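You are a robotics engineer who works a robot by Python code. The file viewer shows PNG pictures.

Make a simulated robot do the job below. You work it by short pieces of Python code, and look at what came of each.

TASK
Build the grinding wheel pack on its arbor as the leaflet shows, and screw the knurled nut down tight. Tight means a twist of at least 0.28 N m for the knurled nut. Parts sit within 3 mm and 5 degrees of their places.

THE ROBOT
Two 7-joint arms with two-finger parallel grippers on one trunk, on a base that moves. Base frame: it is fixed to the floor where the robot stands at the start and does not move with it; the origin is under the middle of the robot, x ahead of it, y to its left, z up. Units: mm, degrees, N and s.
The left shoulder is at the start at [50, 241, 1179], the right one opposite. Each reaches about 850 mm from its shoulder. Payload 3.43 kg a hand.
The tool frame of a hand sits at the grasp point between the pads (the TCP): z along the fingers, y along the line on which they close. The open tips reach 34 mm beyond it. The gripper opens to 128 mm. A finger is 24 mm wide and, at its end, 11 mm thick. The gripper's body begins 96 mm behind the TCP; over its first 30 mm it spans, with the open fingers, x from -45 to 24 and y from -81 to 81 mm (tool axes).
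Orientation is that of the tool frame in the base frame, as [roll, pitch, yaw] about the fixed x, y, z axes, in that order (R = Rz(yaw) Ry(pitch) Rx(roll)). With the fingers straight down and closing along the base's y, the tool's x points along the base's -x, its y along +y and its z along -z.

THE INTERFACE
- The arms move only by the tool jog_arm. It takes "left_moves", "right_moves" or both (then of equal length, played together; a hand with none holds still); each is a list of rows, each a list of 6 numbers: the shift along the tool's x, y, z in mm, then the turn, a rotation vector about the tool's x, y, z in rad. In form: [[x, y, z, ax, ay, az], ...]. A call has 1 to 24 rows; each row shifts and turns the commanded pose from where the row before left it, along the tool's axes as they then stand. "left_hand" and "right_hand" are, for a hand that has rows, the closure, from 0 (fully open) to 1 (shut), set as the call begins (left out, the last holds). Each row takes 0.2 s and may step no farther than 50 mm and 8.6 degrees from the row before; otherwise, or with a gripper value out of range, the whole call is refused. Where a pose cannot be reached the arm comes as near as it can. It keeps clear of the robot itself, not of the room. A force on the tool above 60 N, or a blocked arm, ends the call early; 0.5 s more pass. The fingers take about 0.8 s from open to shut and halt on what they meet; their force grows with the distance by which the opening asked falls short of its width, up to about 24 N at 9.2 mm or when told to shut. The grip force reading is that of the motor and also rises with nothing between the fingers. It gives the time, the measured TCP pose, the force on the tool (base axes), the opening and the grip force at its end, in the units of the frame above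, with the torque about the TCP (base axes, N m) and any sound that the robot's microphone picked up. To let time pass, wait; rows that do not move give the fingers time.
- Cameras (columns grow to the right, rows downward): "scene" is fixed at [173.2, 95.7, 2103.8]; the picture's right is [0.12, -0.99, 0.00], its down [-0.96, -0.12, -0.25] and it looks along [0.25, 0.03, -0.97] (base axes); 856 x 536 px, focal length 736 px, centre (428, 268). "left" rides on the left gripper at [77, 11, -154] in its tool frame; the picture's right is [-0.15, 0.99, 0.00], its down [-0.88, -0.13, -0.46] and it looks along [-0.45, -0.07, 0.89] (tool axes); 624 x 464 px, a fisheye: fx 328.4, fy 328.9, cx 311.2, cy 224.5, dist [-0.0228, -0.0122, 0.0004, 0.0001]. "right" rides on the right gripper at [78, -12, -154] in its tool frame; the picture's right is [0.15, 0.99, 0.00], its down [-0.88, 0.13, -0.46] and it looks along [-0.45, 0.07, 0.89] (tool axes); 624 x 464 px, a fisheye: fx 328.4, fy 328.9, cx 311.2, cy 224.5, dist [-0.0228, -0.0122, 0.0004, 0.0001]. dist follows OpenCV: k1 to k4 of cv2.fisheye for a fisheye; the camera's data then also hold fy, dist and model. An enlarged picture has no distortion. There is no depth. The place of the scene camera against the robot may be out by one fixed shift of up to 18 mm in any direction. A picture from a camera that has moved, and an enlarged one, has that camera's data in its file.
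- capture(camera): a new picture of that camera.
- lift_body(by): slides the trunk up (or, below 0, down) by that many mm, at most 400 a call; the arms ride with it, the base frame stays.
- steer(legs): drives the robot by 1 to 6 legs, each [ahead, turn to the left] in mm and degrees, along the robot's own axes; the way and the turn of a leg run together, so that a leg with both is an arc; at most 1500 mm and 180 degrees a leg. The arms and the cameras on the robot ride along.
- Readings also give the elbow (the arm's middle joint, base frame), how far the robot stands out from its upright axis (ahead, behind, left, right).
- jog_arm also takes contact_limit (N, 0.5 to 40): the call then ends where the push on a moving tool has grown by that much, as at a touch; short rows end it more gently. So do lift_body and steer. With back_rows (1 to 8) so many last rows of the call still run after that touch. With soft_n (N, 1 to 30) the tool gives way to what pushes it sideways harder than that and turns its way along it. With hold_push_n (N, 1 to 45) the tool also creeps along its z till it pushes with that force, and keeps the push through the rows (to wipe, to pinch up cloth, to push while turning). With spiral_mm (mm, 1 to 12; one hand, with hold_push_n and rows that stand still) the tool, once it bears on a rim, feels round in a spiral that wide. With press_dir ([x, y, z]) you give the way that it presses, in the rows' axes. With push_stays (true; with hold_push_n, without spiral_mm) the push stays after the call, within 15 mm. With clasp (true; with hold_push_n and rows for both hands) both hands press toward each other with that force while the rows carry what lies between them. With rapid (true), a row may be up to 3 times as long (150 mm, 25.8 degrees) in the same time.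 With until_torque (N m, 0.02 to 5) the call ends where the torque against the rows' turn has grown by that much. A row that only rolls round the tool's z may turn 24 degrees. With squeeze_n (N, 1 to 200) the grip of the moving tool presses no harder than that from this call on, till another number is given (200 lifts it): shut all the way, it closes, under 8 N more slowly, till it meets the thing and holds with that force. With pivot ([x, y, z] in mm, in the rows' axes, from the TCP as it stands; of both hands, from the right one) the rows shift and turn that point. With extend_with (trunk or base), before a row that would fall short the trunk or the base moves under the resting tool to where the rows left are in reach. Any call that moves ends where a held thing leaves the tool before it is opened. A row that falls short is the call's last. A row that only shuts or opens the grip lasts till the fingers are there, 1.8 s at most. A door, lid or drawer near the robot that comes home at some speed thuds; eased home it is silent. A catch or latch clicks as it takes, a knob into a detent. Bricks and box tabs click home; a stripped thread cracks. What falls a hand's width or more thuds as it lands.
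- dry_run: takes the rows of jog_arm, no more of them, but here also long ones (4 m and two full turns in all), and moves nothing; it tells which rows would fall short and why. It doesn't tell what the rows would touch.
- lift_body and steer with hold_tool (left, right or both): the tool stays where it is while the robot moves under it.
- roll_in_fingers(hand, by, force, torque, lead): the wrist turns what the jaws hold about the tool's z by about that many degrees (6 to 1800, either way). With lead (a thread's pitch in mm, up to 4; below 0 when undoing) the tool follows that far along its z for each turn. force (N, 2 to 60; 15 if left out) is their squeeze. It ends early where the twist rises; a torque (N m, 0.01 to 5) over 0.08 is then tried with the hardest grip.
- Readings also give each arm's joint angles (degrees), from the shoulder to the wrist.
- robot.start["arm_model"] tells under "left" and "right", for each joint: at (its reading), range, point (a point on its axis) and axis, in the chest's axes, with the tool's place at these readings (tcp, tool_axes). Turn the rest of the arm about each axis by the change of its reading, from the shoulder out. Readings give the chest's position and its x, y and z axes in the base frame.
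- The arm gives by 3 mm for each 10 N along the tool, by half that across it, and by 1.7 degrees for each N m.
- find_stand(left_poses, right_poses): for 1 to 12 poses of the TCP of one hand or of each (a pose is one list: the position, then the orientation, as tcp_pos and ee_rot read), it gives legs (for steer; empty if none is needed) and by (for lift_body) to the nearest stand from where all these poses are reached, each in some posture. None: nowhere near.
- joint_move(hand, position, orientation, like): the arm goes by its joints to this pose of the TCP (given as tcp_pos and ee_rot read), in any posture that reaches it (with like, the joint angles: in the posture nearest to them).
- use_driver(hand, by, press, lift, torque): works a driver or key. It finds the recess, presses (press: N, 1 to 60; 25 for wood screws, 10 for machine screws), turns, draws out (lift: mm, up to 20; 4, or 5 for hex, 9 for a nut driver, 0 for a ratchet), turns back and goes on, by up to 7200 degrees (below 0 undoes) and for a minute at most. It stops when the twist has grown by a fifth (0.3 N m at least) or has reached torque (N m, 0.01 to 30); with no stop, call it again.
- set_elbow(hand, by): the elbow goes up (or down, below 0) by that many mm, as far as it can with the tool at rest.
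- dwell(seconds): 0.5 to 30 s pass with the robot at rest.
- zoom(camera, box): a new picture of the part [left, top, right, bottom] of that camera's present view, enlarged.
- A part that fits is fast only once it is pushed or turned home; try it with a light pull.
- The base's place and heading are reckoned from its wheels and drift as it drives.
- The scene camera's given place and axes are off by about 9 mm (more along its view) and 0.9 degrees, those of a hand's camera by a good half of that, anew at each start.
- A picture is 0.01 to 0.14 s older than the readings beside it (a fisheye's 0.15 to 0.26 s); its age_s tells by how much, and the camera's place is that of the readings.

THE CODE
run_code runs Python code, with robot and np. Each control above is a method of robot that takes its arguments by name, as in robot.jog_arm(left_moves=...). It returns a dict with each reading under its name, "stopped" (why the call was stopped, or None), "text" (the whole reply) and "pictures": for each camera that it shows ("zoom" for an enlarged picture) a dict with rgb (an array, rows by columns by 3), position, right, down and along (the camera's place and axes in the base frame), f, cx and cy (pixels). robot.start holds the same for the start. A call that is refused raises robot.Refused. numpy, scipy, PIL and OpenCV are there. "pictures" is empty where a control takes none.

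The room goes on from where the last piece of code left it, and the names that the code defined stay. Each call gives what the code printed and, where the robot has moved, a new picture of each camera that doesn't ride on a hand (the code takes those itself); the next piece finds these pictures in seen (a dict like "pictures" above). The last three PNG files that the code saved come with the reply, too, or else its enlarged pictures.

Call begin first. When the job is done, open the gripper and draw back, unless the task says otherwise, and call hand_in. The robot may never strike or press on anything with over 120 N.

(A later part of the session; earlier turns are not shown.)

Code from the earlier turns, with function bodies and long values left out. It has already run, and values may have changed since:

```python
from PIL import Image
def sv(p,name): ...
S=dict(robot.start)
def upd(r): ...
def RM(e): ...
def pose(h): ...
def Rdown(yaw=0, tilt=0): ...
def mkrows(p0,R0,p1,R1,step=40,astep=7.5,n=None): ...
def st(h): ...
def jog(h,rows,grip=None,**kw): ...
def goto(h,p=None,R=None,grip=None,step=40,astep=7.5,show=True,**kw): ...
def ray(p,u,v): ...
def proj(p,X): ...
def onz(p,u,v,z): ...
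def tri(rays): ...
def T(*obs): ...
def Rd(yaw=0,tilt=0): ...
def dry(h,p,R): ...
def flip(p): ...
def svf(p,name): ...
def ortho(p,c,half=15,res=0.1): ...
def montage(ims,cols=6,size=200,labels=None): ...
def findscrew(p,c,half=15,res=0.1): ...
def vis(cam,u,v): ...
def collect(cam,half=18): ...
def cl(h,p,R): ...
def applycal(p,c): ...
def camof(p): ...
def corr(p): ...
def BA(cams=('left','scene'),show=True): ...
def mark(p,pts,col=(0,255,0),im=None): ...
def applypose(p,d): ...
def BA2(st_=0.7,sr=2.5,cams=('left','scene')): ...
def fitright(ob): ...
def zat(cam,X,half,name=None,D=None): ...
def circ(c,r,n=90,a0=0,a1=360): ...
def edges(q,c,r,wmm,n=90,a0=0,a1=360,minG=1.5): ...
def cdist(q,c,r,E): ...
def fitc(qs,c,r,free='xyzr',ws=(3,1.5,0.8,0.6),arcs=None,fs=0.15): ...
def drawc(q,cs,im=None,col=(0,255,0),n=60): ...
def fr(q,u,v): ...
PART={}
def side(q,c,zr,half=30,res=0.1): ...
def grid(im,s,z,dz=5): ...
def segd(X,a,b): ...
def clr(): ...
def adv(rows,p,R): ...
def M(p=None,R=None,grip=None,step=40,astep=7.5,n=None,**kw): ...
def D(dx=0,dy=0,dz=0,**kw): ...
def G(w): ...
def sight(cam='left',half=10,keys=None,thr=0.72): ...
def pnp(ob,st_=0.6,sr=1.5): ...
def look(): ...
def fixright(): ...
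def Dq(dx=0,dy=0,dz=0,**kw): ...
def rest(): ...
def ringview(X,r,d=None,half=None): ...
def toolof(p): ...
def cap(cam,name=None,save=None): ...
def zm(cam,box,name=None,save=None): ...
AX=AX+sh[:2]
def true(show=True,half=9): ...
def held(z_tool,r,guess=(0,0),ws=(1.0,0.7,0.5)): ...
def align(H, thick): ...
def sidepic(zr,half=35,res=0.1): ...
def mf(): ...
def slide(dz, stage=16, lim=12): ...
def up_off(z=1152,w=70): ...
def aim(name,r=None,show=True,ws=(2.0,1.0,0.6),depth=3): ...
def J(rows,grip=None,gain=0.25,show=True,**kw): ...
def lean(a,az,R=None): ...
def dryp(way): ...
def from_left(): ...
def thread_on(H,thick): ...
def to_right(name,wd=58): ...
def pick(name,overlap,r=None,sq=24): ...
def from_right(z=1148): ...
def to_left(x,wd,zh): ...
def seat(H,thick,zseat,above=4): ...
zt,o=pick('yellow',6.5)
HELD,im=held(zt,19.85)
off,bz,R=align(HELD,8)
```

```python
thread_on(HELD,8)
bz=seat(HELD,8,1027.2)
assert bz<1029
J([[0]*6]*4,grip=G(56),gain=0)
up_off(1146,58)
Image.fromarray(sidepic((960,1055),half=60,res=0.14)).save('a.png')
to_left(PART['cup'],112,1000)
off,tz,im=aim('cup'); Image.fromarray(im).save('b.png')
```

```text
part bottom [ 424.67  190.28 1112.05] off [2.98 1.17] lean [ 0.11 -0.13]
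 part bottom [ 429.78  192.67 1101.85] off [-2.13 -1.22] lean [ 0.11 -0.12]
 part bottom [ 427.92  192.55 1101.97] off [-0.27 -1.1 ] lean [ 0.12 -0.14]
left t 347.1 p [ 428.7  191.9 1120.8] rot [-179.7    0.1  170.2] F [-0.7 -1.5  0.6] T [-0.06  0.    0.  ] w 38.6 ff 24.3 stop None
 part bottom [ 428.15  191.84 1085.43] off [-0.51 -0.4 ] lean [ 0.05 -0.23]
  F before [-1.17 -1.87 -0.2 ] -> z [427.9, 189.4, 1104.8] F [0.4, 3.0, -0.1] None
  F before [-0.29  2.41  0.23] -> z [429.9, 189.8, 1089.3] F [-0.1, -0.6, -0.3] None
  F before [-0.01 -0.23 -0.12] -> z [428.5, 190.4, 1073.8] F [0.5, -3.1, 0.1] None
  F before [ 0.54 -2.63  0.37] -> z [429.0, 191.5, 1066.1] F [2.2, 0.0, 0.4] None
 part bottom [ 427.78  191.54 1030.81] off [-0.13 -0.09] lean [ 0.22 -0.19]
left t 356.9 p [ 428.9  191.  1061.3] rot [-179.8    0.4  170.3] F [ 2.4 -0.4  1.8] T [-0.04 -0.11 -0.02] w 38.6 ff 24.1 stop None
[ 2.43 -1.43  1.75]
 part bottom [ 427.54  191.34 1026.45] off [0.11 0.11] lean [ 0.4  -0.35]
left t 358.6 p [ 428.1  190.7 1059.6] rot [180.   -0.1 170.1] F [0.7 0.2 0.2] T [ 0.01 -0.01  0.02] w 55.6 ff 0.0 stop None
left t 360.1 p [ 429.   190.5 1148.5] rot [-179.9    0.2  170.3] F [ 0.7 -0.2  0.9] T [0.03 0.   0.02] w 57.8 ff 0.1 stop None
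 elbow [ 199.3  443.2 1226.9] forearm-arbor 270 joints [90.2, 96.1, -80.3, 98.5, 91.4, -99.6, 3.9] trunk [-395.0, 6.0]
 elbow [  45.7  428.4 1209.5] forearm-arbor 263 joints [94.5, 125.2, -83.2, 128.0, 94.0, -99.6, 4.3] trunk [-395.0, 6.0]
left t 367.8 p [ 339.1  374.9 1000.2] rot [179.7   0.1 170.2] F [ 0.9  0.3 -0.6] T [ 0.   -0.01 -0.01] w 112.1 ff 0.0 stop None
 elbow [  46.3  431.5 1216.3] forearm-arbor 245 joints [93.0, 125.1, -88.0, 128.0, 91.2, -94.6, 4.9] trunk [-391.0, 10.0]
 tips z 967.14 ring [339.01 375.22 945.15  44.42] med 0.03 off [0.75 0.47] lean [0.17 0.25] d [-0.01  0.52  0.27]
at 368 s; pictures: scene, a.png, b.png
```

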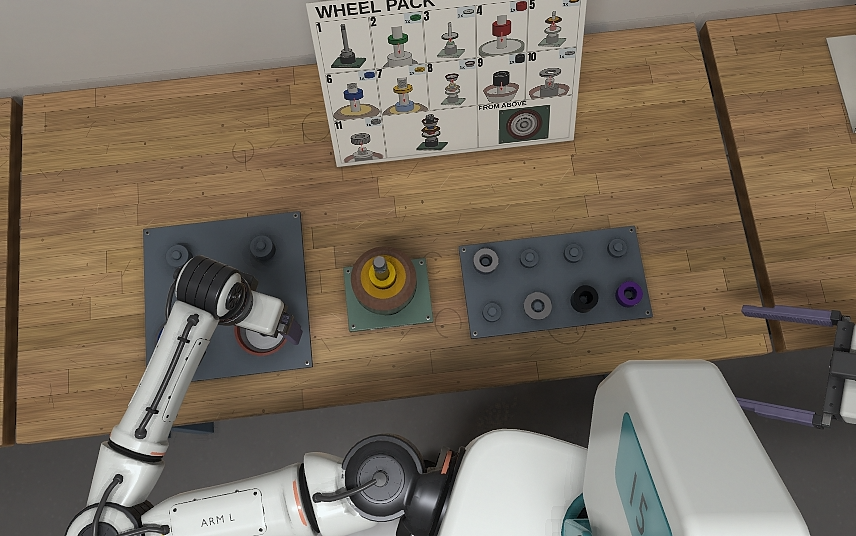

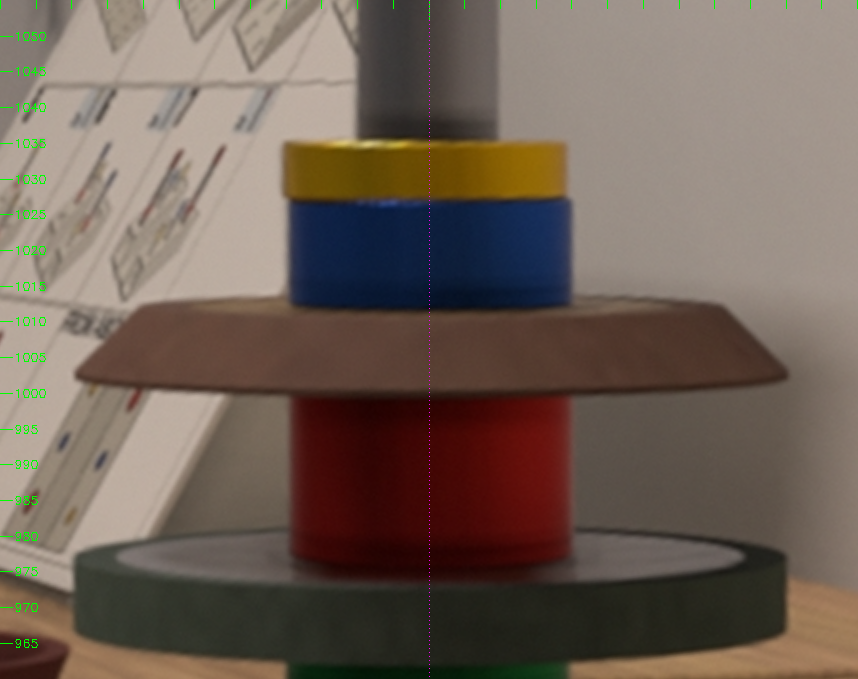

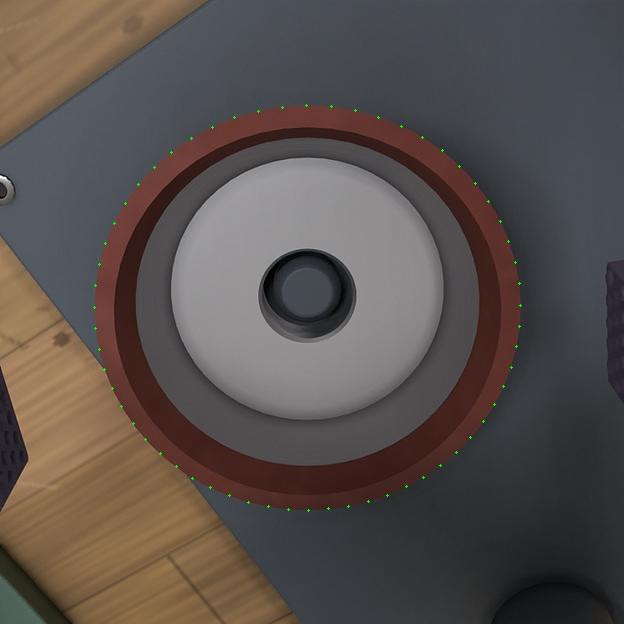

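```python
t,R,d=true(); q=ringview(PART['cup'][:3],44,d); 
f,m,n=fitc([q],[339.0,375.2,925],31,free='zr',ws=(3,1.5,0.7)); print('cup floor',f,m)
zt,o=pick('cup',26)
D(dz=12,step=3); print(mf(),zt)
from_left()
HELD,im=held(zt,44.4); off,bz,R=align(HELD,30)
Image.fromarray(sidepic((1080,1150),half=60,res=0.13)).save('a.png'); Image.fromarray(im).save('b.png')
```

```text
true tcp [ 338.09  374.49 1000.44] lean [0.17 0.25] d [-0.01  0.52  0.27  0.32 -0.41 -0.01] ['w0', 'w2', 'a1', 'a3', 's0'] 0.03
cup floor [339.   375.2  925.24  30.91] 0.01943249423979436
 tips z 967.35 ring [339.01 375.2  945.15  44.44] med 0.03 off [0.78 0.44] lean [0.18 0.26] d [-0.1   0.51  0.46]
 tips z 952.18 ring [339.05 375.24 945.15  44.38] med 0.03 off [-0.55 -0.61] lean [0.15 0.25] d [-0.02 -1.21  0.28]
left t 373.3 p [341.1 375.9 950.3] rot [179.7   0.2 170.2] F [-0.1  0.6 -0.1] T [ 0.02 -0.01  0.01] w 112.1 ff 0.1 stop None
 tips z 918.1 ring [339.11 375.27 945.15  44.41] med 0.04 off [-1.46  0.1 ] lean [0.11 0.25] d [-1.03  0.08  0.07]
 tips z 919.23 ring [339.13 375.21 945.15  44.42] med 0.01 off [-0.47  0.19] lean [0.12 0.27] d [-0.67  0.11  0.13]
left t 377.0 p [339.9 376.2 951.7] rot [179.6   0.2 170.2] F [-0.3  0.   0.1] T [ 0.04 -0.01  0.01] w 88.1 ff 23.8 stop None
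 tips z 919.22 ring [339.11 375.15 945.15  44.42] med 0.04 off [-0.43  0.03] lean [0.09 0.29] d [-0.73  0.22  0.23]
[-0.22 -0.25 -0.03]
left t 379.1 p [338.8 374.5 964.6] rot [179.6   0.2 170.2] F [ 0.6 -1.  -2.1] T [0.03 0.01 0.  ] w 88.1 ff 24.1 stop None
[ 0.19 -0.06 -1.19] 7.371900363648635
 elbow [ 264.8  427.1 1224.8] forearm-arbor 237 joints [89.1, 83.0, -70.2, 103.8, 94.5, -108.4, 23.0] trunk [-391.0, 10.0]
 elbow [ 309.3  401.3 1250. ] forearm-arbor 250 joints [103.8, 72.8, -76.3, 101.4, 100.2, -115.4, 33.2] trunk [-391.0, 10.0]
 true tcp [ 520.63  230.43 1146.11] lean [-0.04 -0.12] d [-0.22  0.11 -0.57  1.05 -1.66 -0.32] ['w2', 'w3', 'a1', 'a2', 's0', 's1', 's2', 's3'] 0.08
left t 389.3 p [ 426.1  191.1 1146.7] rot [-179.9    0.1  170.1] F [-0.1 -0.2 -0.8] T [0.01 0.   0.  ] w 88.1 ff 24.1 stop None
 elbow [ 282.8  419.7 1249.9] forearm-arbor 256 joints [105.6, 79.1, -72.7, 123.2, 111.8, -115.0, 51.1] trunk [-391.0, 10.0]
 held [ 0.42 -0.13  7.37] r 44.43 med 0.06 [88]
 part bottom [ 426.4   191.24 1109.54] off [1.25 0.21] lean [-0.02 -0.12]
at 390 s; pictures: scene, a.png, b.png
```

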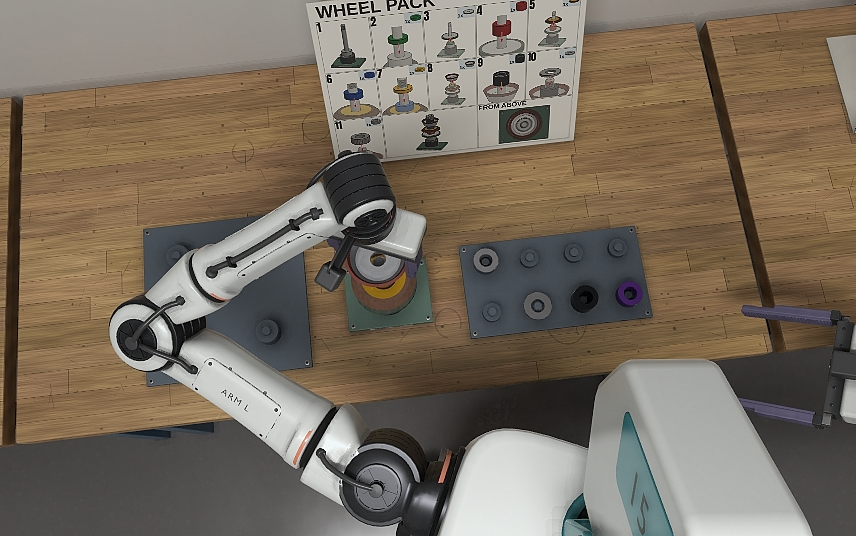

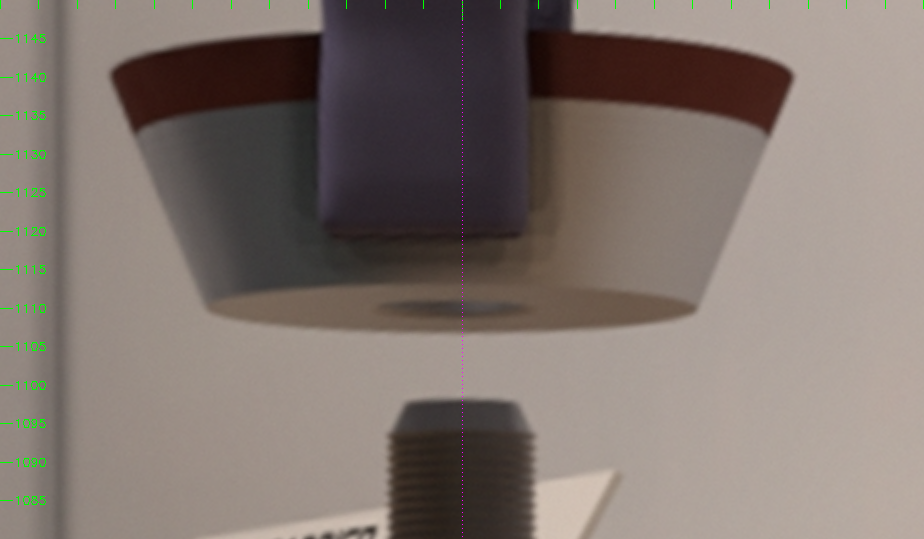

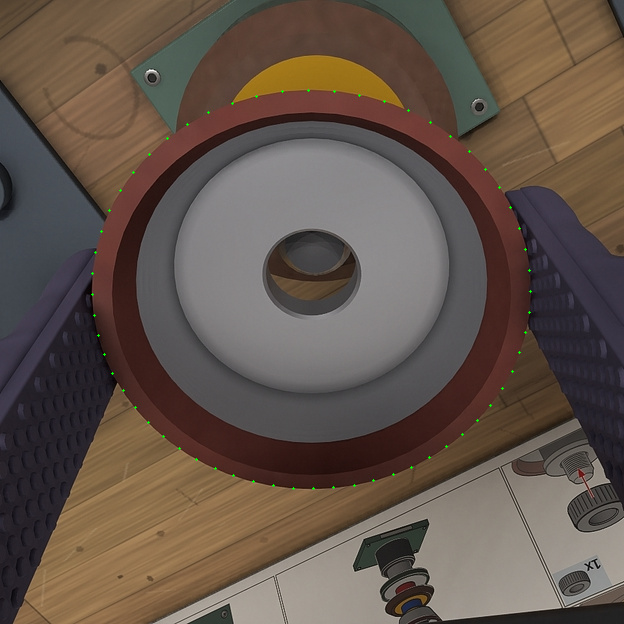

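```python
thread_on(HELD,30)
bz=seat(HELD,30,1035.2)
assert bz<1037
J([[0]*6]*4,grip=G(106),gain=0)
up_off(1146,106)
Image.fromarray(sidepic((990,1105),half=60,res=0.16)).save('a.png')
to_right('black')
off,tz,im=aim('black'); Image.fromarray(im).save('b.png')
```

```text
part bottom [ 426.4   191.24 1109.54] off [1.25 0.21] lean [-0.02 -0.12]
 part bottom [ 427.76  190.75 1101.67] off [-0.11  0.7 ] lean [-0.06 -0.11]
left t 393.8 p [ 429.3  191.2 1124.6] rot [-179.8   -0.1  170. ] F [-1.3 -1.6 -1.2] T [-0.02  0.06  0.  ] w 88.1 ff 23.8 stop None
 part bottom [ 428.24  191.66 1086.12] off [-0.6  -0.21] lean [-0.14 -0.19]
  F before [-1.44 -1.43 -1.4 ] -> z [429.3, 190.2, 1106.4] F [1.9, -0.3, -1.8] None
  F before [ 1.01 -1.1  -1.52] -> z [428.8, 192.0, 1090.8] F [0.0, 0.3, -1.2] None
  F before [-0.38 -0.52 -1.23] -> z [427.1, 191.3, 1076.2] F [0.8, -0.4, -0.7] None
 part bottom [ 427.57  191.89 1038.79] off [ 0.08 -0.44] lean [-0.02 -0.14]
left t 402.9 p [ 429.   190.7 1071.9] rot [180.   0. 170.] F [-1.   0.9  0.5] T [0.05 0.01 0.01] w 88.1 ff 24.1 stop stopped in row 9 (left hand): the force on the tool changed by as much as was asked; the commanded pose now lies on the row's line, as far along as the tool got
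  >> ["stopped in row 9 (left hand): the force on the tool changed by as much as was asked; the commanded pose now lies on the row's line, as far along as the tool got"]
[-0.05 -0.09  0.21]
 part bottom [ 428.13  191.71 1034.98] off [-0.48 -0.26] lean [-0.01 -0.1 ]
left t 404.6 p [ 429.   190.6 1071.9] rot [-179.9    0.   170. ] F [-0.2 -0.7 -0.2] T [-0.01  0.01  0.01] w 105.9 ff 0.2 stop None
left t 405.9 p [ 428.   189.  1147.9] rot [-179.9    0.   170. ] F [ 0.   0.4 -0.2] T [0.01 0.   0.02] w 105.9 ff 0.1 stop None
 elbow [ 450.3  169.4 1277.1] forearm-arbor 182 joints [101.1, 21.1, -91.2, 103.2, 100.9, -90.7, 83.7] trunk [-394.0, 7.0]
left t 411.0 p [ 453.7 -128.3  982.1] rot [179.9  -0.2 170. ] F [ 0.9 -0.1  0.5] T [ 0.01  0.   -0.05] w 58.0 ff 0.0 stop None
 elbow [ 454.7  173.  1247. ] forearm-arbor 152 joints [96.1, 21.5, -96.7, 104.6, 94.6, -84.4, 84.3] trunk [-394.0, 7.0]
 tips z 949.65 ring [ 453.2  -129.33  931.01   19.93] med 0.03 off [ 0.84 -1.93] lean [-0.19  0.18] d [-1.53  0.18  1.05]
at 411 s; pictures: scene, a.png, b.png
```

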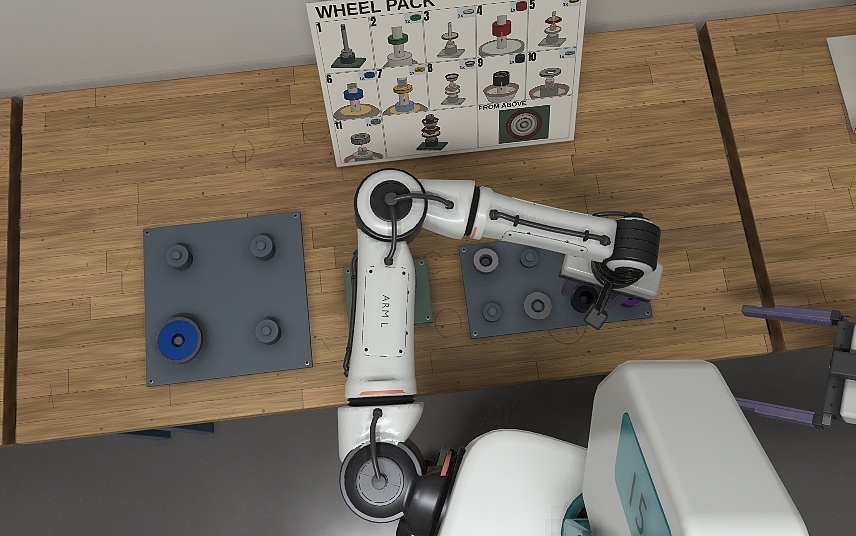

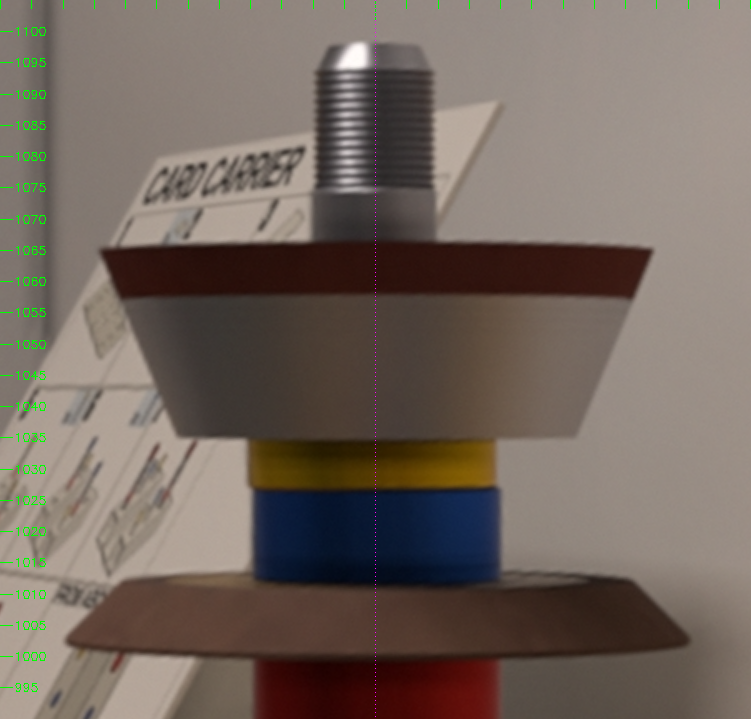

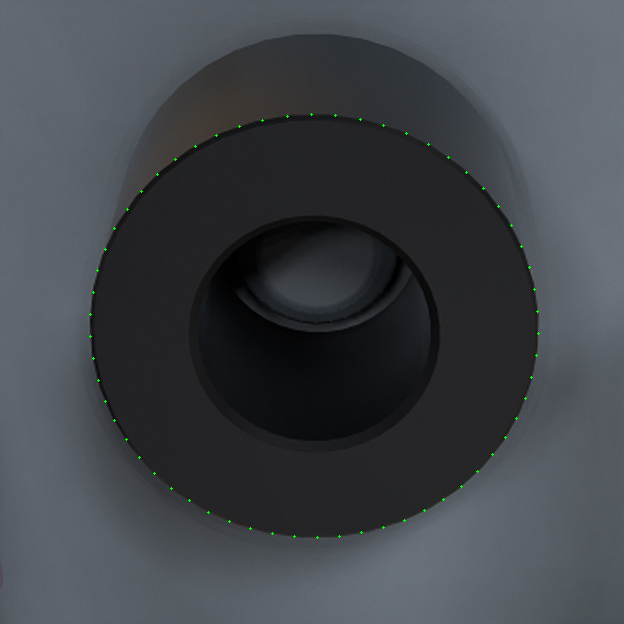

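```python
zt,o=pick('black',13.5)
D(dz=12,step=3); print(mf(),zt)
zz=1098.2+zt+30+8; print(zz)
from_right(zz)
HELD,im=held(zt,19.9); off,bz,R=align(HELD,30)
Image.fromarray(sidepic((1080,1150),half=40,res=0.13)).save('a.png'); Image.fromarray(im).save('b.png')
```

```text
tips z 949.64 ring [ 453.1  -129.35  931.01   19.9 ] med 0.02 off [ 0.79 -2.05] lean [-0.18  0.2 ] d [-1.59  0.23  0.95]
 tips z 936.16 ring [ 453.16 -129.32  931.01   19.92] med 0.02 off [-0.36  1.35] lean [-0.19  0.19] d [-0.47  0.29  0.88]
left t 415.4 p [ 453.9 -128.7  951.4] rot [179.9  -0.2 170. ] F [ 0.1 -0.4  0.7] T [ 0.    0.   -0.02] w 58.0 ff 0.0 stop None
 tips z 917.5 ring [ 453.04 -129.24  931.01   19.9 ] med 0.02 off [ 0.66 -0.57] lean [-0.2   0.14] d [-0.44  0.86  0.5 ]
left t 417.7 p [ 453.7 -128.6  951.5] rot [179.7   0.3 170.1] F [-0.3  0.   0.4] T [ 0.03  0.04 -0.04] w 39.2 ff 24.6 stop None
 tips z 917.53 ring [ 453.34 -128.69  931.01   19.91] med 0.03 off [ 0.71 -0.06] lean [0.31 0.17] d [-0.7  -0.62  0.9 ]
[ 0.44 -0.03 -0.2 ]
left t 419.9 p [ 453.  -129.2  962.8] rot [179.7   0.3 170.1] F [ 0.9 -0.4  0.1] T [0.   0.01 0.  ] w 39.2 ff 23.8 stop None
[-0.07  0.54 -0.85] 19.81574380820102
1156.015743808201
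 elbow [ 432.1  220.5 1320.6] forearm-arbor 224 joints [111.0, 30.1, -83.7, 100.9, 111.6, -102.6, 76.0] trunk [-389.0, 12.0]
 true tcp [ 468.42  -68.54 1157.01] lean [-0.11  0.01] d [-0.16  0.42 -0.33  0.68 -0.19  1.41] ['w3', 'a2', 'a3', 's0', 's1', 's3'] 0.04
left t 427.6 p [ 428.5  191.8 1154.8] rot [-179.9   -0.1  170. ] F [ 0.3 -0.2 -0.2] T [ 0.02 -0.01 -0.01] w 39.2 ff 23.5 stop None
 elbow [ 277.9  416.3 1255.5] forearm-arbor 262 joints [118.6, 78.1, -84.1, 120.9, 114.3, -115.3, 50.4] trunk [-389.0, 12.0]
 held [-0.74  0.05 19.81] r 19.89 med 0.05 [89]
 part bottom [ 428.41  192.29 1105.61] off [-0.76 -0.84] lean [-0.15 -0.  ]
at 428 s; pictures: scene, a.png, b.png
```

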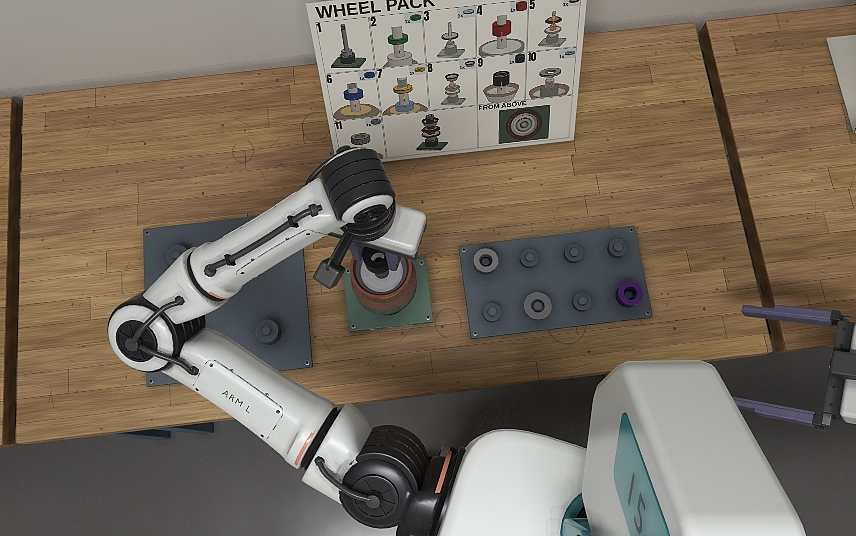

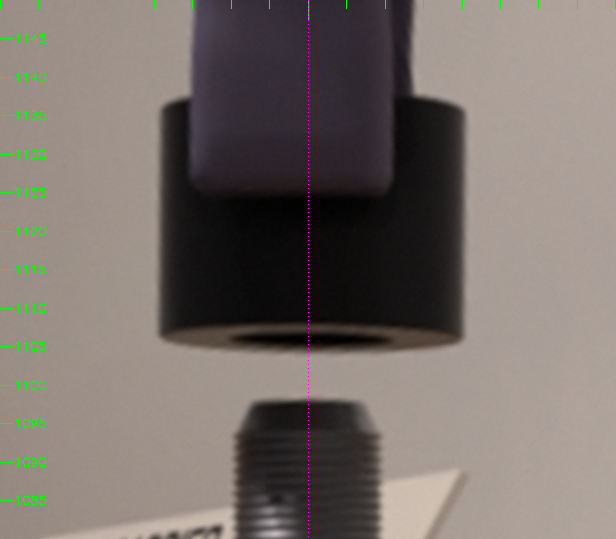

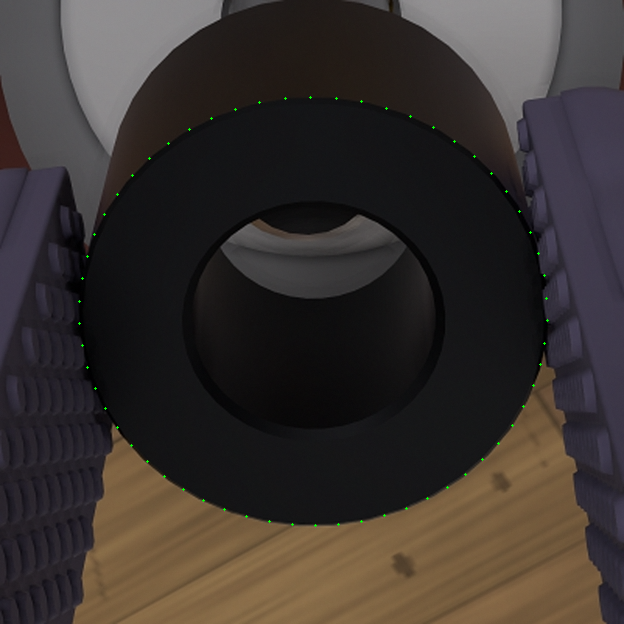

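```python
thread_on(HELD,30)
bz=seat(HELD,30,1045.2)
Image.fromarray(sidepic((1030,1105),half=55,res=0.13)).save('a.png')
t,R=pose('left'); sv(zat('left',[AX[0],AX[1],1065],55),'b.png')
```

```text
part bottom [ 428.41  192.29 1105.61] off [-0.76 -0.84] lean [-0.15 -0.  ]
 part bottom [ 428.12  191.99 1102.37] off [-0.47 -0.54] lean [-0.12 -0.02]
left t 432.0 p [ 427.1  190.9 1135.7] rot [179.9   0.1 170.1] F [2.9 0.  0.9] T [ 0.04 -0.12  0.  ] w 39.2 ff 23.7 stop None
 part bottom [ 427.19  191.4  1086.02] off [0.46 0.05] lean [0.16 0.03]
  F before [ 2.27  0.8  -0.22] -> z [427.8, 191.1, 1118.5] F [0.5, 0.6, -0.2] None
  F before [ 0.08  0.24 -0.72] -> z [427.3, 190.4, 1103.2] F [1.6, 0.0, 0.0] None
  F before [ 1.26  0.52 -0.58] -> z [427.7, 190.1, 1099.2] F [0.5, -0.4, -0.5] None
 part bottom [ 427.35  191.41 1049.35] off [0.3  0.04] lean [-0.14 -0.02]
left t 440.4 p [ 426.5  191.4 1095.7] rot [-180.     0.   170.1] F [ 0.2 -0.6 -0.5] T [ 0.   -0.03 -0.02] w 39.2 ff 24.6 stop stopped in row 10 (left hand): the force on the tool changed by as much as was asked; the commanded pose now lies on the row's line, as far along as the tool got
  >> ["stopped in row 10 (left hand): the force on the tool changed by as much as was asked; the commanded pose now lies on the row's line, as far along as the tool got"]
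[-0.31 -0.46  0.64]
 part bottom [ 427.44  191.41 1044.82] off [0.21 0.03] lean [-0.12  0.01]
at 441 s; pictures: scene, a.png, b.png
```

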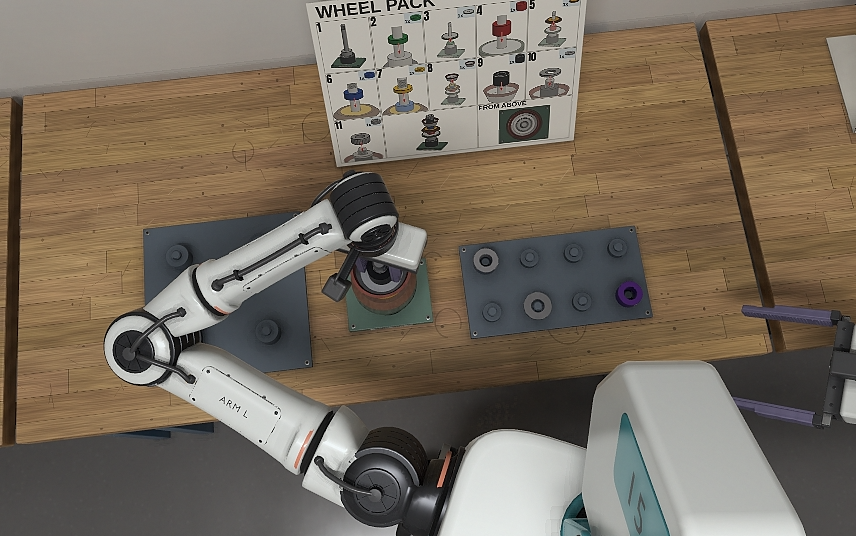

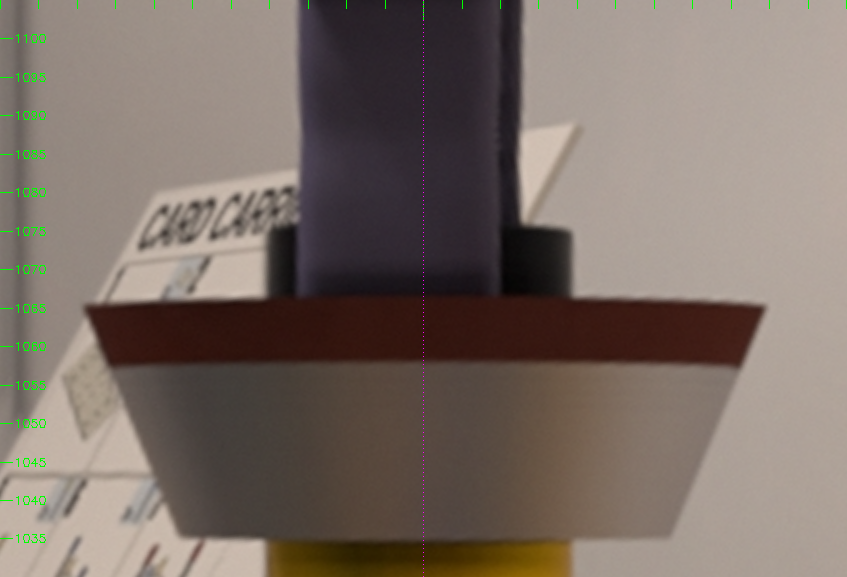

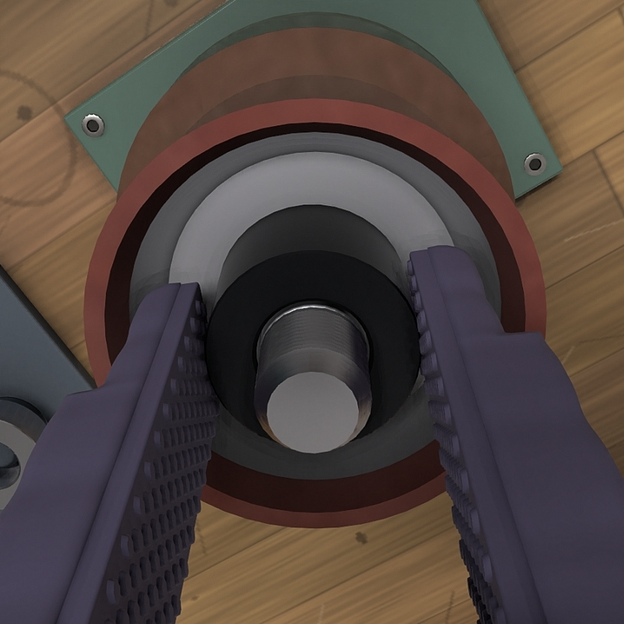

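```python
J([[0]*6]*4,grip=G(45),gain=0)
D(dz=20,step=4,contact_limit=6)
up_off(1146,58)
Image.fromarray(sidepic((1030,1105),half=55,res=0.13)).save('a.png')
to_right('washer',64)
zt,o=pick('washer',7.5)
D(dz=12,step=3); print(mf(),zt)
from_right(1146)
HELD,im=held(zt,22.8); off,bz,R=align(HELD,5)
Image.fromarray(sidepic((1080,1145),half=40,res=0.13)).save('b.png'); Image.fromarray(im).save('c.png')
```

```text
left t 442.3 p [ 426.5  191.4 1095.6] rot [-180.     0.   170.1] F [-0.3 -0.1  0. ] T [ 0.01  0.   -0.04] w 44.8 ff 0.0 stop None
left t 443.7 p [ 427.5  191.5 1114.5] rot [-180.     0.   170.1] F [-0.1 -0.7  0.4] T [ 0.05  0.04 -0.02] w 44.8 ff 0.0 stop None
left t 444.7 p [ 426.4  192.5 1144. ] rot [-180.     0.1  170.1] F [-1.1  0.7 -0.4] T [0.03 0.02 0.  ] w 58.1 ff 0.0 stop None
 elbow [ 437.3  240.4 1281.7] forearm-arbor 184 joints [103.4, 34.5, -91.5, 117.2, 102.6, -90.6, 84.4] trunk [-391.0, 10.0]
left t 449.7 p [436.3 -54.5 955.9] rot [-180.     0.   170.1] F [1.4 0.1 0.3] T [ 0.01 -0.01  0.02] w 64.1 ff 0.0 stop None
 elbow [ 442.4  242.  1233.8] forearm-arbor 128 joints [92.6, 35.0, -99.4, 118.1, 88.2, -82.0, 84.7] trunk [-391.0, 10.0]
 tips z 922.39 ring [435.31 -56.43 906.04  22.62] med 0.04 off [-0.34 -1.54] lean [-0.05 -0.01] d [-0.17 -0.44 -0.05]
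 tips z 913.0 ring [435.3  -56.43 906.04  22.6 ] med 0.04 off [0.47 0.19] lean [-0.06  0.01] d [-0.56 -0.37 -0.46]
left t 453.0 p [437.8 -57.6 933. ] rot [-180.     0.1  170.1] F [-0.7 -0.4  0.8] T [ 0.    0.01 -0.01] w 64.1 ff 0.1 stop None
 tips z 899.2 ring [435.28 -56.57 906.04  22.59] med 0.03 off [-1.22  1.25] lean [-0.03  0.02] d [0.17 0.9  0.36]
 tips z 899.24 ring [435.27 -56.53 906.04  22.59] med 0.03 off [-0.2   0.28] lean [-0.03  0.01] d [-1.12 -0.53  0.65]
left t 456.5 p [435.9 -57.4 932.9] rot [-180.     0.1  170.1] F [ 1.2  0.  -0.2] T [ 0.   -0.01 -0.01] w 44.9 ff 23.6 stop None
 tips z 899.14 ring [435.26 -56.85 906.04  22.63] med 0.06 off [-0.18  0.03] lean [-0.07  0.03] d [-1.13 -0.63  0.66]
[-0.08  0.05 -0.24]
left t 458.6 p [436.1 -55.5 943.1] rot [-180.     0.1  170. ] F [ 1.   0.3 -0.2] T [ 0.    0.01 -0.02] w 44.9 ff 23.6 stop None
[ 0.3   0.5  -0.69] 26.40322742555729
 elbow [ 403.9  291.4 1309. ] forearm-arbor 229 joints [110.5, 44.3, -84.7, 110.2, 111.1, -102.9, 70.8] trunk [-396.0, 5.0]
 true tcp [ 469.42    6.73 1147.26] lean [-0.03 -0.  ] d [0.01 0.05 0.13 1.29 0.73 2.  ] ['w3', 'a2', 'a3', 's0', 's1', 's2', 's3'] 0.03
left t 465.8 p [ 427.4  190.3 1143.6] rot [-180.    0.  170.] F [ 0.2 -0.5 -0.6] T [0.02 0.04 0.01] w 44.9 ff 23.5 stop None
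 elbow [ 279.3  418.7 1252.5] forearm-arbor 255 joints [110.0, 79.6, -78.6, 123.3, 111.5, -113.4, 50.3] trunk [-396.0, 5.0]
 held [ 0.35  0.12 26.4 ] r 22.84 med 0.07 [86]
 part bottom [ 427.23  192.16 1113.01] off [ 0.41 -0.71] lean [-0.08  0.02]
at 466 s; pictures: scene, a.png, b.png, c.png
```

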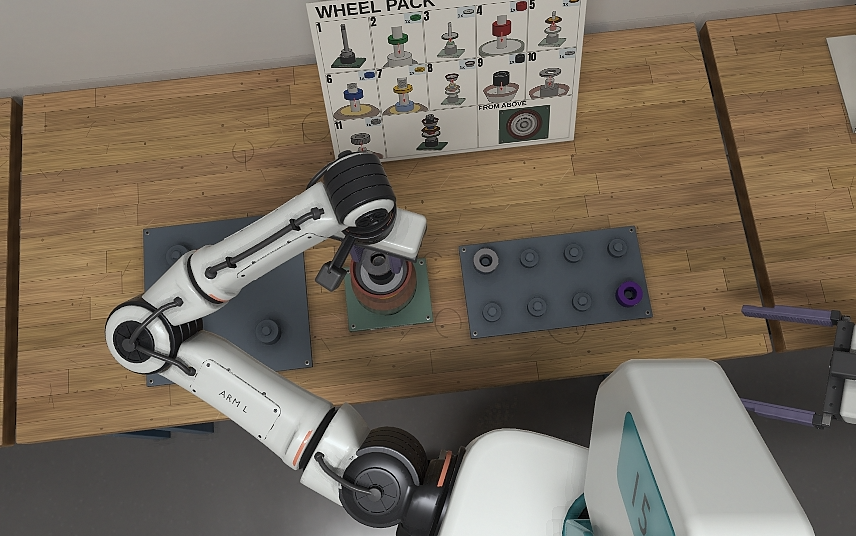

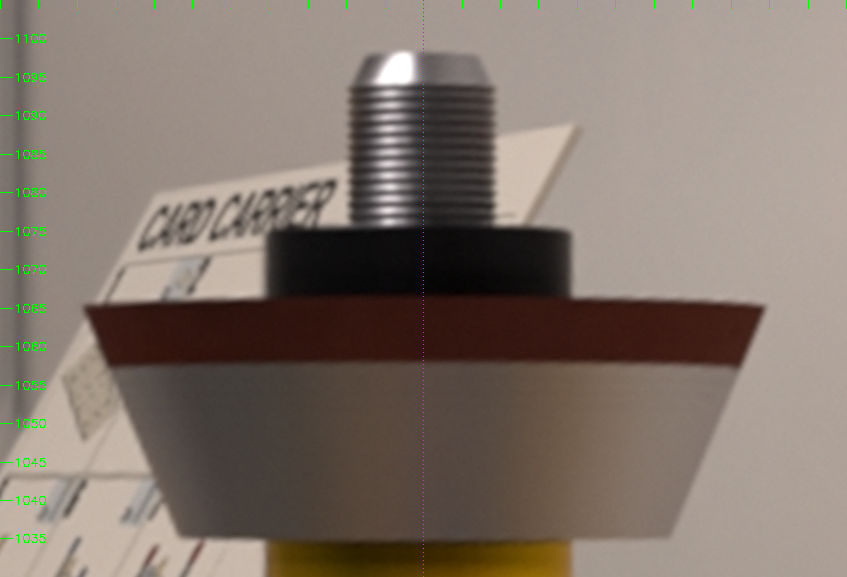

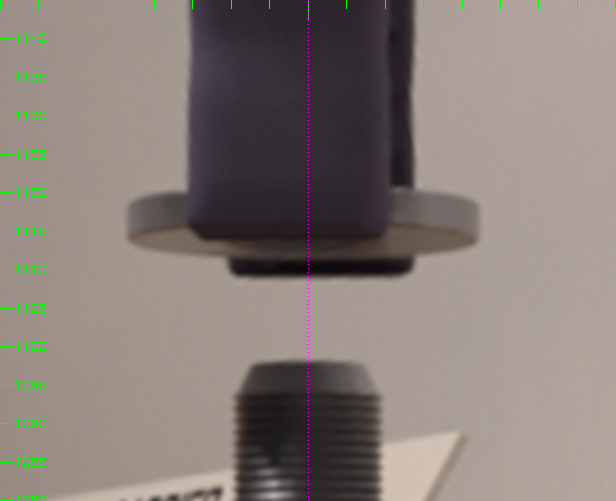

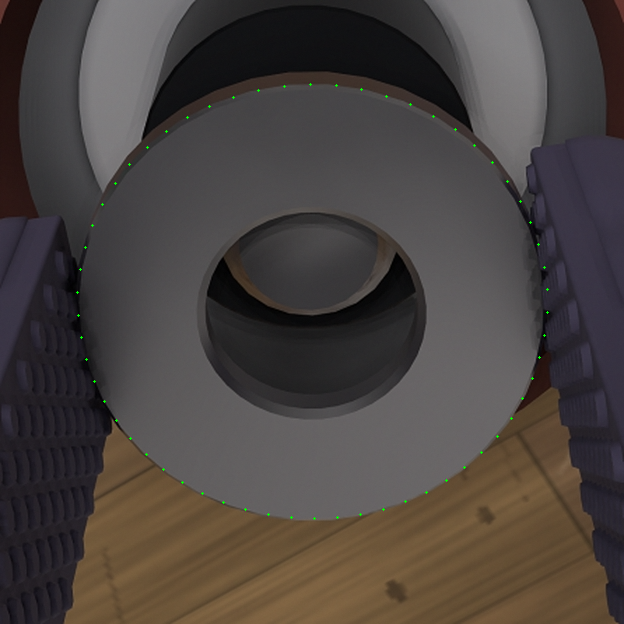

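```python
thread_on(HELD,5)
bz=seat(HELD,5,1075.2)
assert bz<1077
J([[0]*6]*4,grip=G(58),gain=0)
up_off(1146,58)
Image.fromarray(sidepic((1030,1105),half=55,res=0.13)).save('a.png')
to_right('nut',58)
off,tz,im=aim('nut'); Image.fromarray(im).save('b.png')
svf(zat('right',PART['nut'][:3],30),'c.png')
```

```text
part bottom [ 427.23  192.16 1113.01] off [ 0.41 -0.71] lean [-0.08  0.02]
 part bottom [ 429.25  191.55 1101.61] off [-1.6  -0.11] lean [-0.06 -0.  ]
 part bottom [ 427.22  191.42 1102.47] off [0.43 0.03] lean [-0.04 -0.02]
left t 471.6 p [ 428.6  191.6 1117. ] rot [-180.     0.   170.1] F [ 0.1 -0.6 -0.4] T [-0.03 -0.03 -0.01] w 44.9 ff 24.1 stop None
 part bottom [ 427.66  192.12 1085.99] off [-0.01 -0.68] lean [-0.06 -0.01]
  F before [-0.24 -0.26 -0.14] -> z [428.1, 189.8, 1110.3] F [-0.6, -0.1, -0.4] None
 part bottom [ 427.85  190.94 1079.12] off [-0.2   0.51] lean [-0.09 -0.  ]
left t 476.4 p [ 427.6  191.3 1105. ] rot [179.9   0.1 170.1] F [ 0.6 -0.5  2.4] T [ 0.05 -0.02  0.01] w 44.9 ff 24.1 stop None
[-0.12 -0.3   2.38]
 part bottom [ 427.62  192.15 1074.5 ] off [ 0.03 -0.71] lean [-0.03  0.07]
left t 478.0 p [ 428.6  190.8 1104.3] rot [179.9   0.1 170.1] F [ 0.2 -0.2 -0.6] T [-0.01 -0.03  0.03] w 57.8 ff 0.0 stop None
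left t 479.1 p [ 427.8  191.3 1146.9] rot [179.9   0.1 170.1] F [-0.4 -0.4  0.1] T [-0.01 -0.01  0.01] w 57.8 ff 0.1 stop None
 elbow [ 398.   316.8 1261.3] forearm-arbor 174 joints [102.1, 50.6, -91.8, 112.5, 100.0, -94.1, 63.5] trunk [-396.0, 5.0]
left t 483.4 p [500.7  36.  969.3] rot [179.9   0.  169.7] F [-0.2 -0.3 -0.3] T [ 0.    0.   -0.01] w 57.8 ff 0.0 stop None
 elbow [ 402.5  316.3 1228.5] forearm-arbor 121 joints [92.7, 50.9, -96.0, 113.6, 90.0, -85.9, 64.0] trunk [-391.0, 10.0]
 tips z 936.58 ring [498.85  36.68 916.79  20.29] med 0.05 off [-1.76  0.8 ] lean [0.05 0.03] d [-0.62 -0.96 -0.38]
at 484 s; pictures: scene, a.png, b.png, c.png
```

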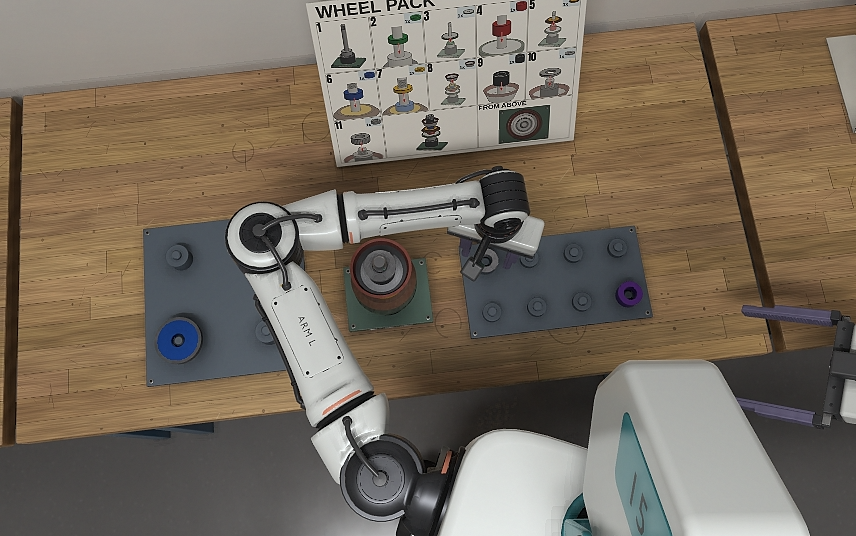

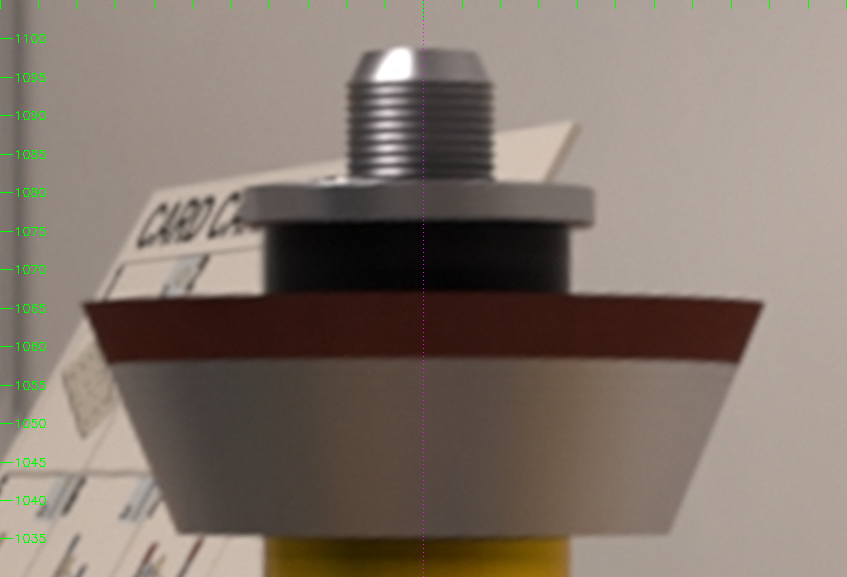

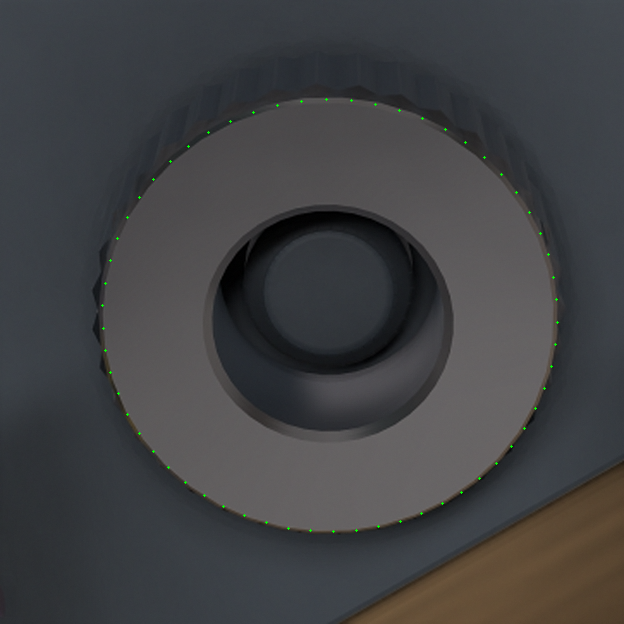

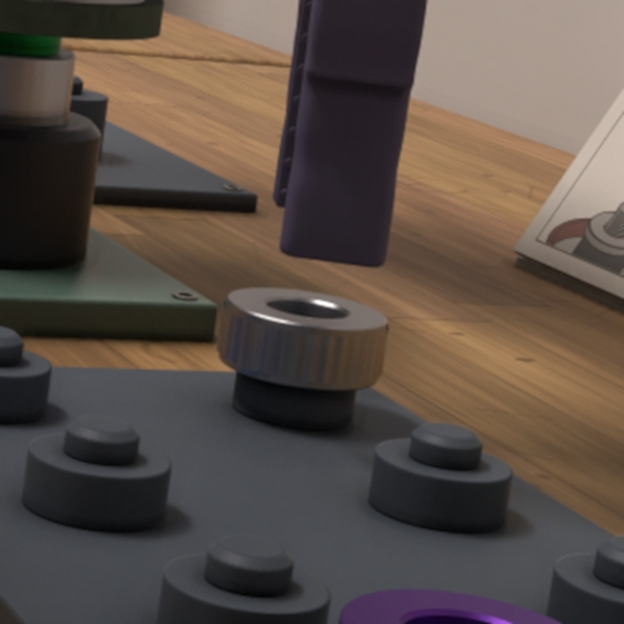

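```python
zt,o=pick('nut',12.5)
D(dz=12,step=3); print(mf(),zt)
HELD,im=held(zt,20.3)
from_right(1146)
HELD,im=held(zt,20.3); off,bz,R=align(HELD,16)
Image.fromarray(sidepic((1070,1140),half=40,res=0.11)).save('a.png'); Image.fromarray(im).save('b.png')
print(S["left joints allow a turn about the tool's z of"])
```

```text
tips z 936.87 ring [498.81  36.62 916.79  20.32] med 0.04 off [-1.82  0.73] lean [0.05 0.04] d [-0.63 -1.07 -0.19]
 tips z 921.25 ring [498.94  36.61 916.79  20.14] med 0.06 off [ 0.76 -0.53] lean [0.04 0.01] d [0.08 0.98 0.6 ]
left t 487.6 p [497.5  34.8 939. ] rot [179.9   0.  169.6] F [ 0.3 -0.1  0.3] T [0. 0. 0.] w 57.8 ff 0.0 stop None
 tips z 905.24 ring [498.96  36.66 916.79  20.11] med 0.03 off [ 2.02 -0.6 ] lean [-0.02 -0.04] d [-0.44  0.83  1.57]
 tips z 904.45 ring [499.01  36.64 916.79  20.13] med 0.03 off [-0.05  0.12] lean [-0.   -0.01] d [-0.78  0.55  0.16]
left t 491.2 p [501.   35.1 936.7] rot [179.9   0.  169.6] F [-0.8  0.9  0.7] T [0.01 0.02 0.01] w 40.4 ff 23.7 stop None
 tips z 904.49 ring [498.99  36.67 916.79  20.16] med 0.05 off [-0.    0.07] lean [-0.   -0.01] d [-0.86  0.65  0.2 ]
[-0.2   0.37 -0.15]
left t 493.3 p [500.2  35.7 948.2] rot [179.9   0.1 169.6] F [ 0.5 -0.5 -2.1] T [ 0.01 -0.01  0.  ] w 40.4 ff 23.9 stop None
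[-0.24 -0.14 -1.43] 21.005968187235837
 held [ 0.08  0.01 21.01] r 20.1 med 0.04 [82]
 elbow [ 381.8  327.9 1298. ] forearm-arbor 232 joints [111.4, 52.6, -85.5, 109.1, 109.8, -105.6, 61.5] trunk [-391.0, 10.0]
 true tcp [ 490.29   62.5  1146.64] lean [ 0.02 -0.05] d [-0.65  0.9   0.72 -0.41  0.06 -0.61] ['w3', 'a2', 'a3', 's0', 's1', 's2', 's3'] 0.05
left t 499.8 p [ 429.2  192.5 1146.9] rot [-179.9    0.1  170.1] F [-0.4  0.1 -1.6] T [0.03 0.   0.  ] w 40.4 ff 23.6 stop None
 elbow [ 280.9  414.9 1251.2] forearm-arbor 256 joints [112.9, 79.1, -80.3, 122.3, 112.3, -114.1, 50.2] trunk [-391.0, 10.0]
 held [ 0.08  0.02 21.01] r 20.11 med 0.05 [84]
 part bottom [ 428.61  192.33 1109.72] off [-0.96 -0.88] lean [ 0.02 -0.03]
[220.0, -120.0]
at 500 s; pictures: scene, a.png, b.png
```

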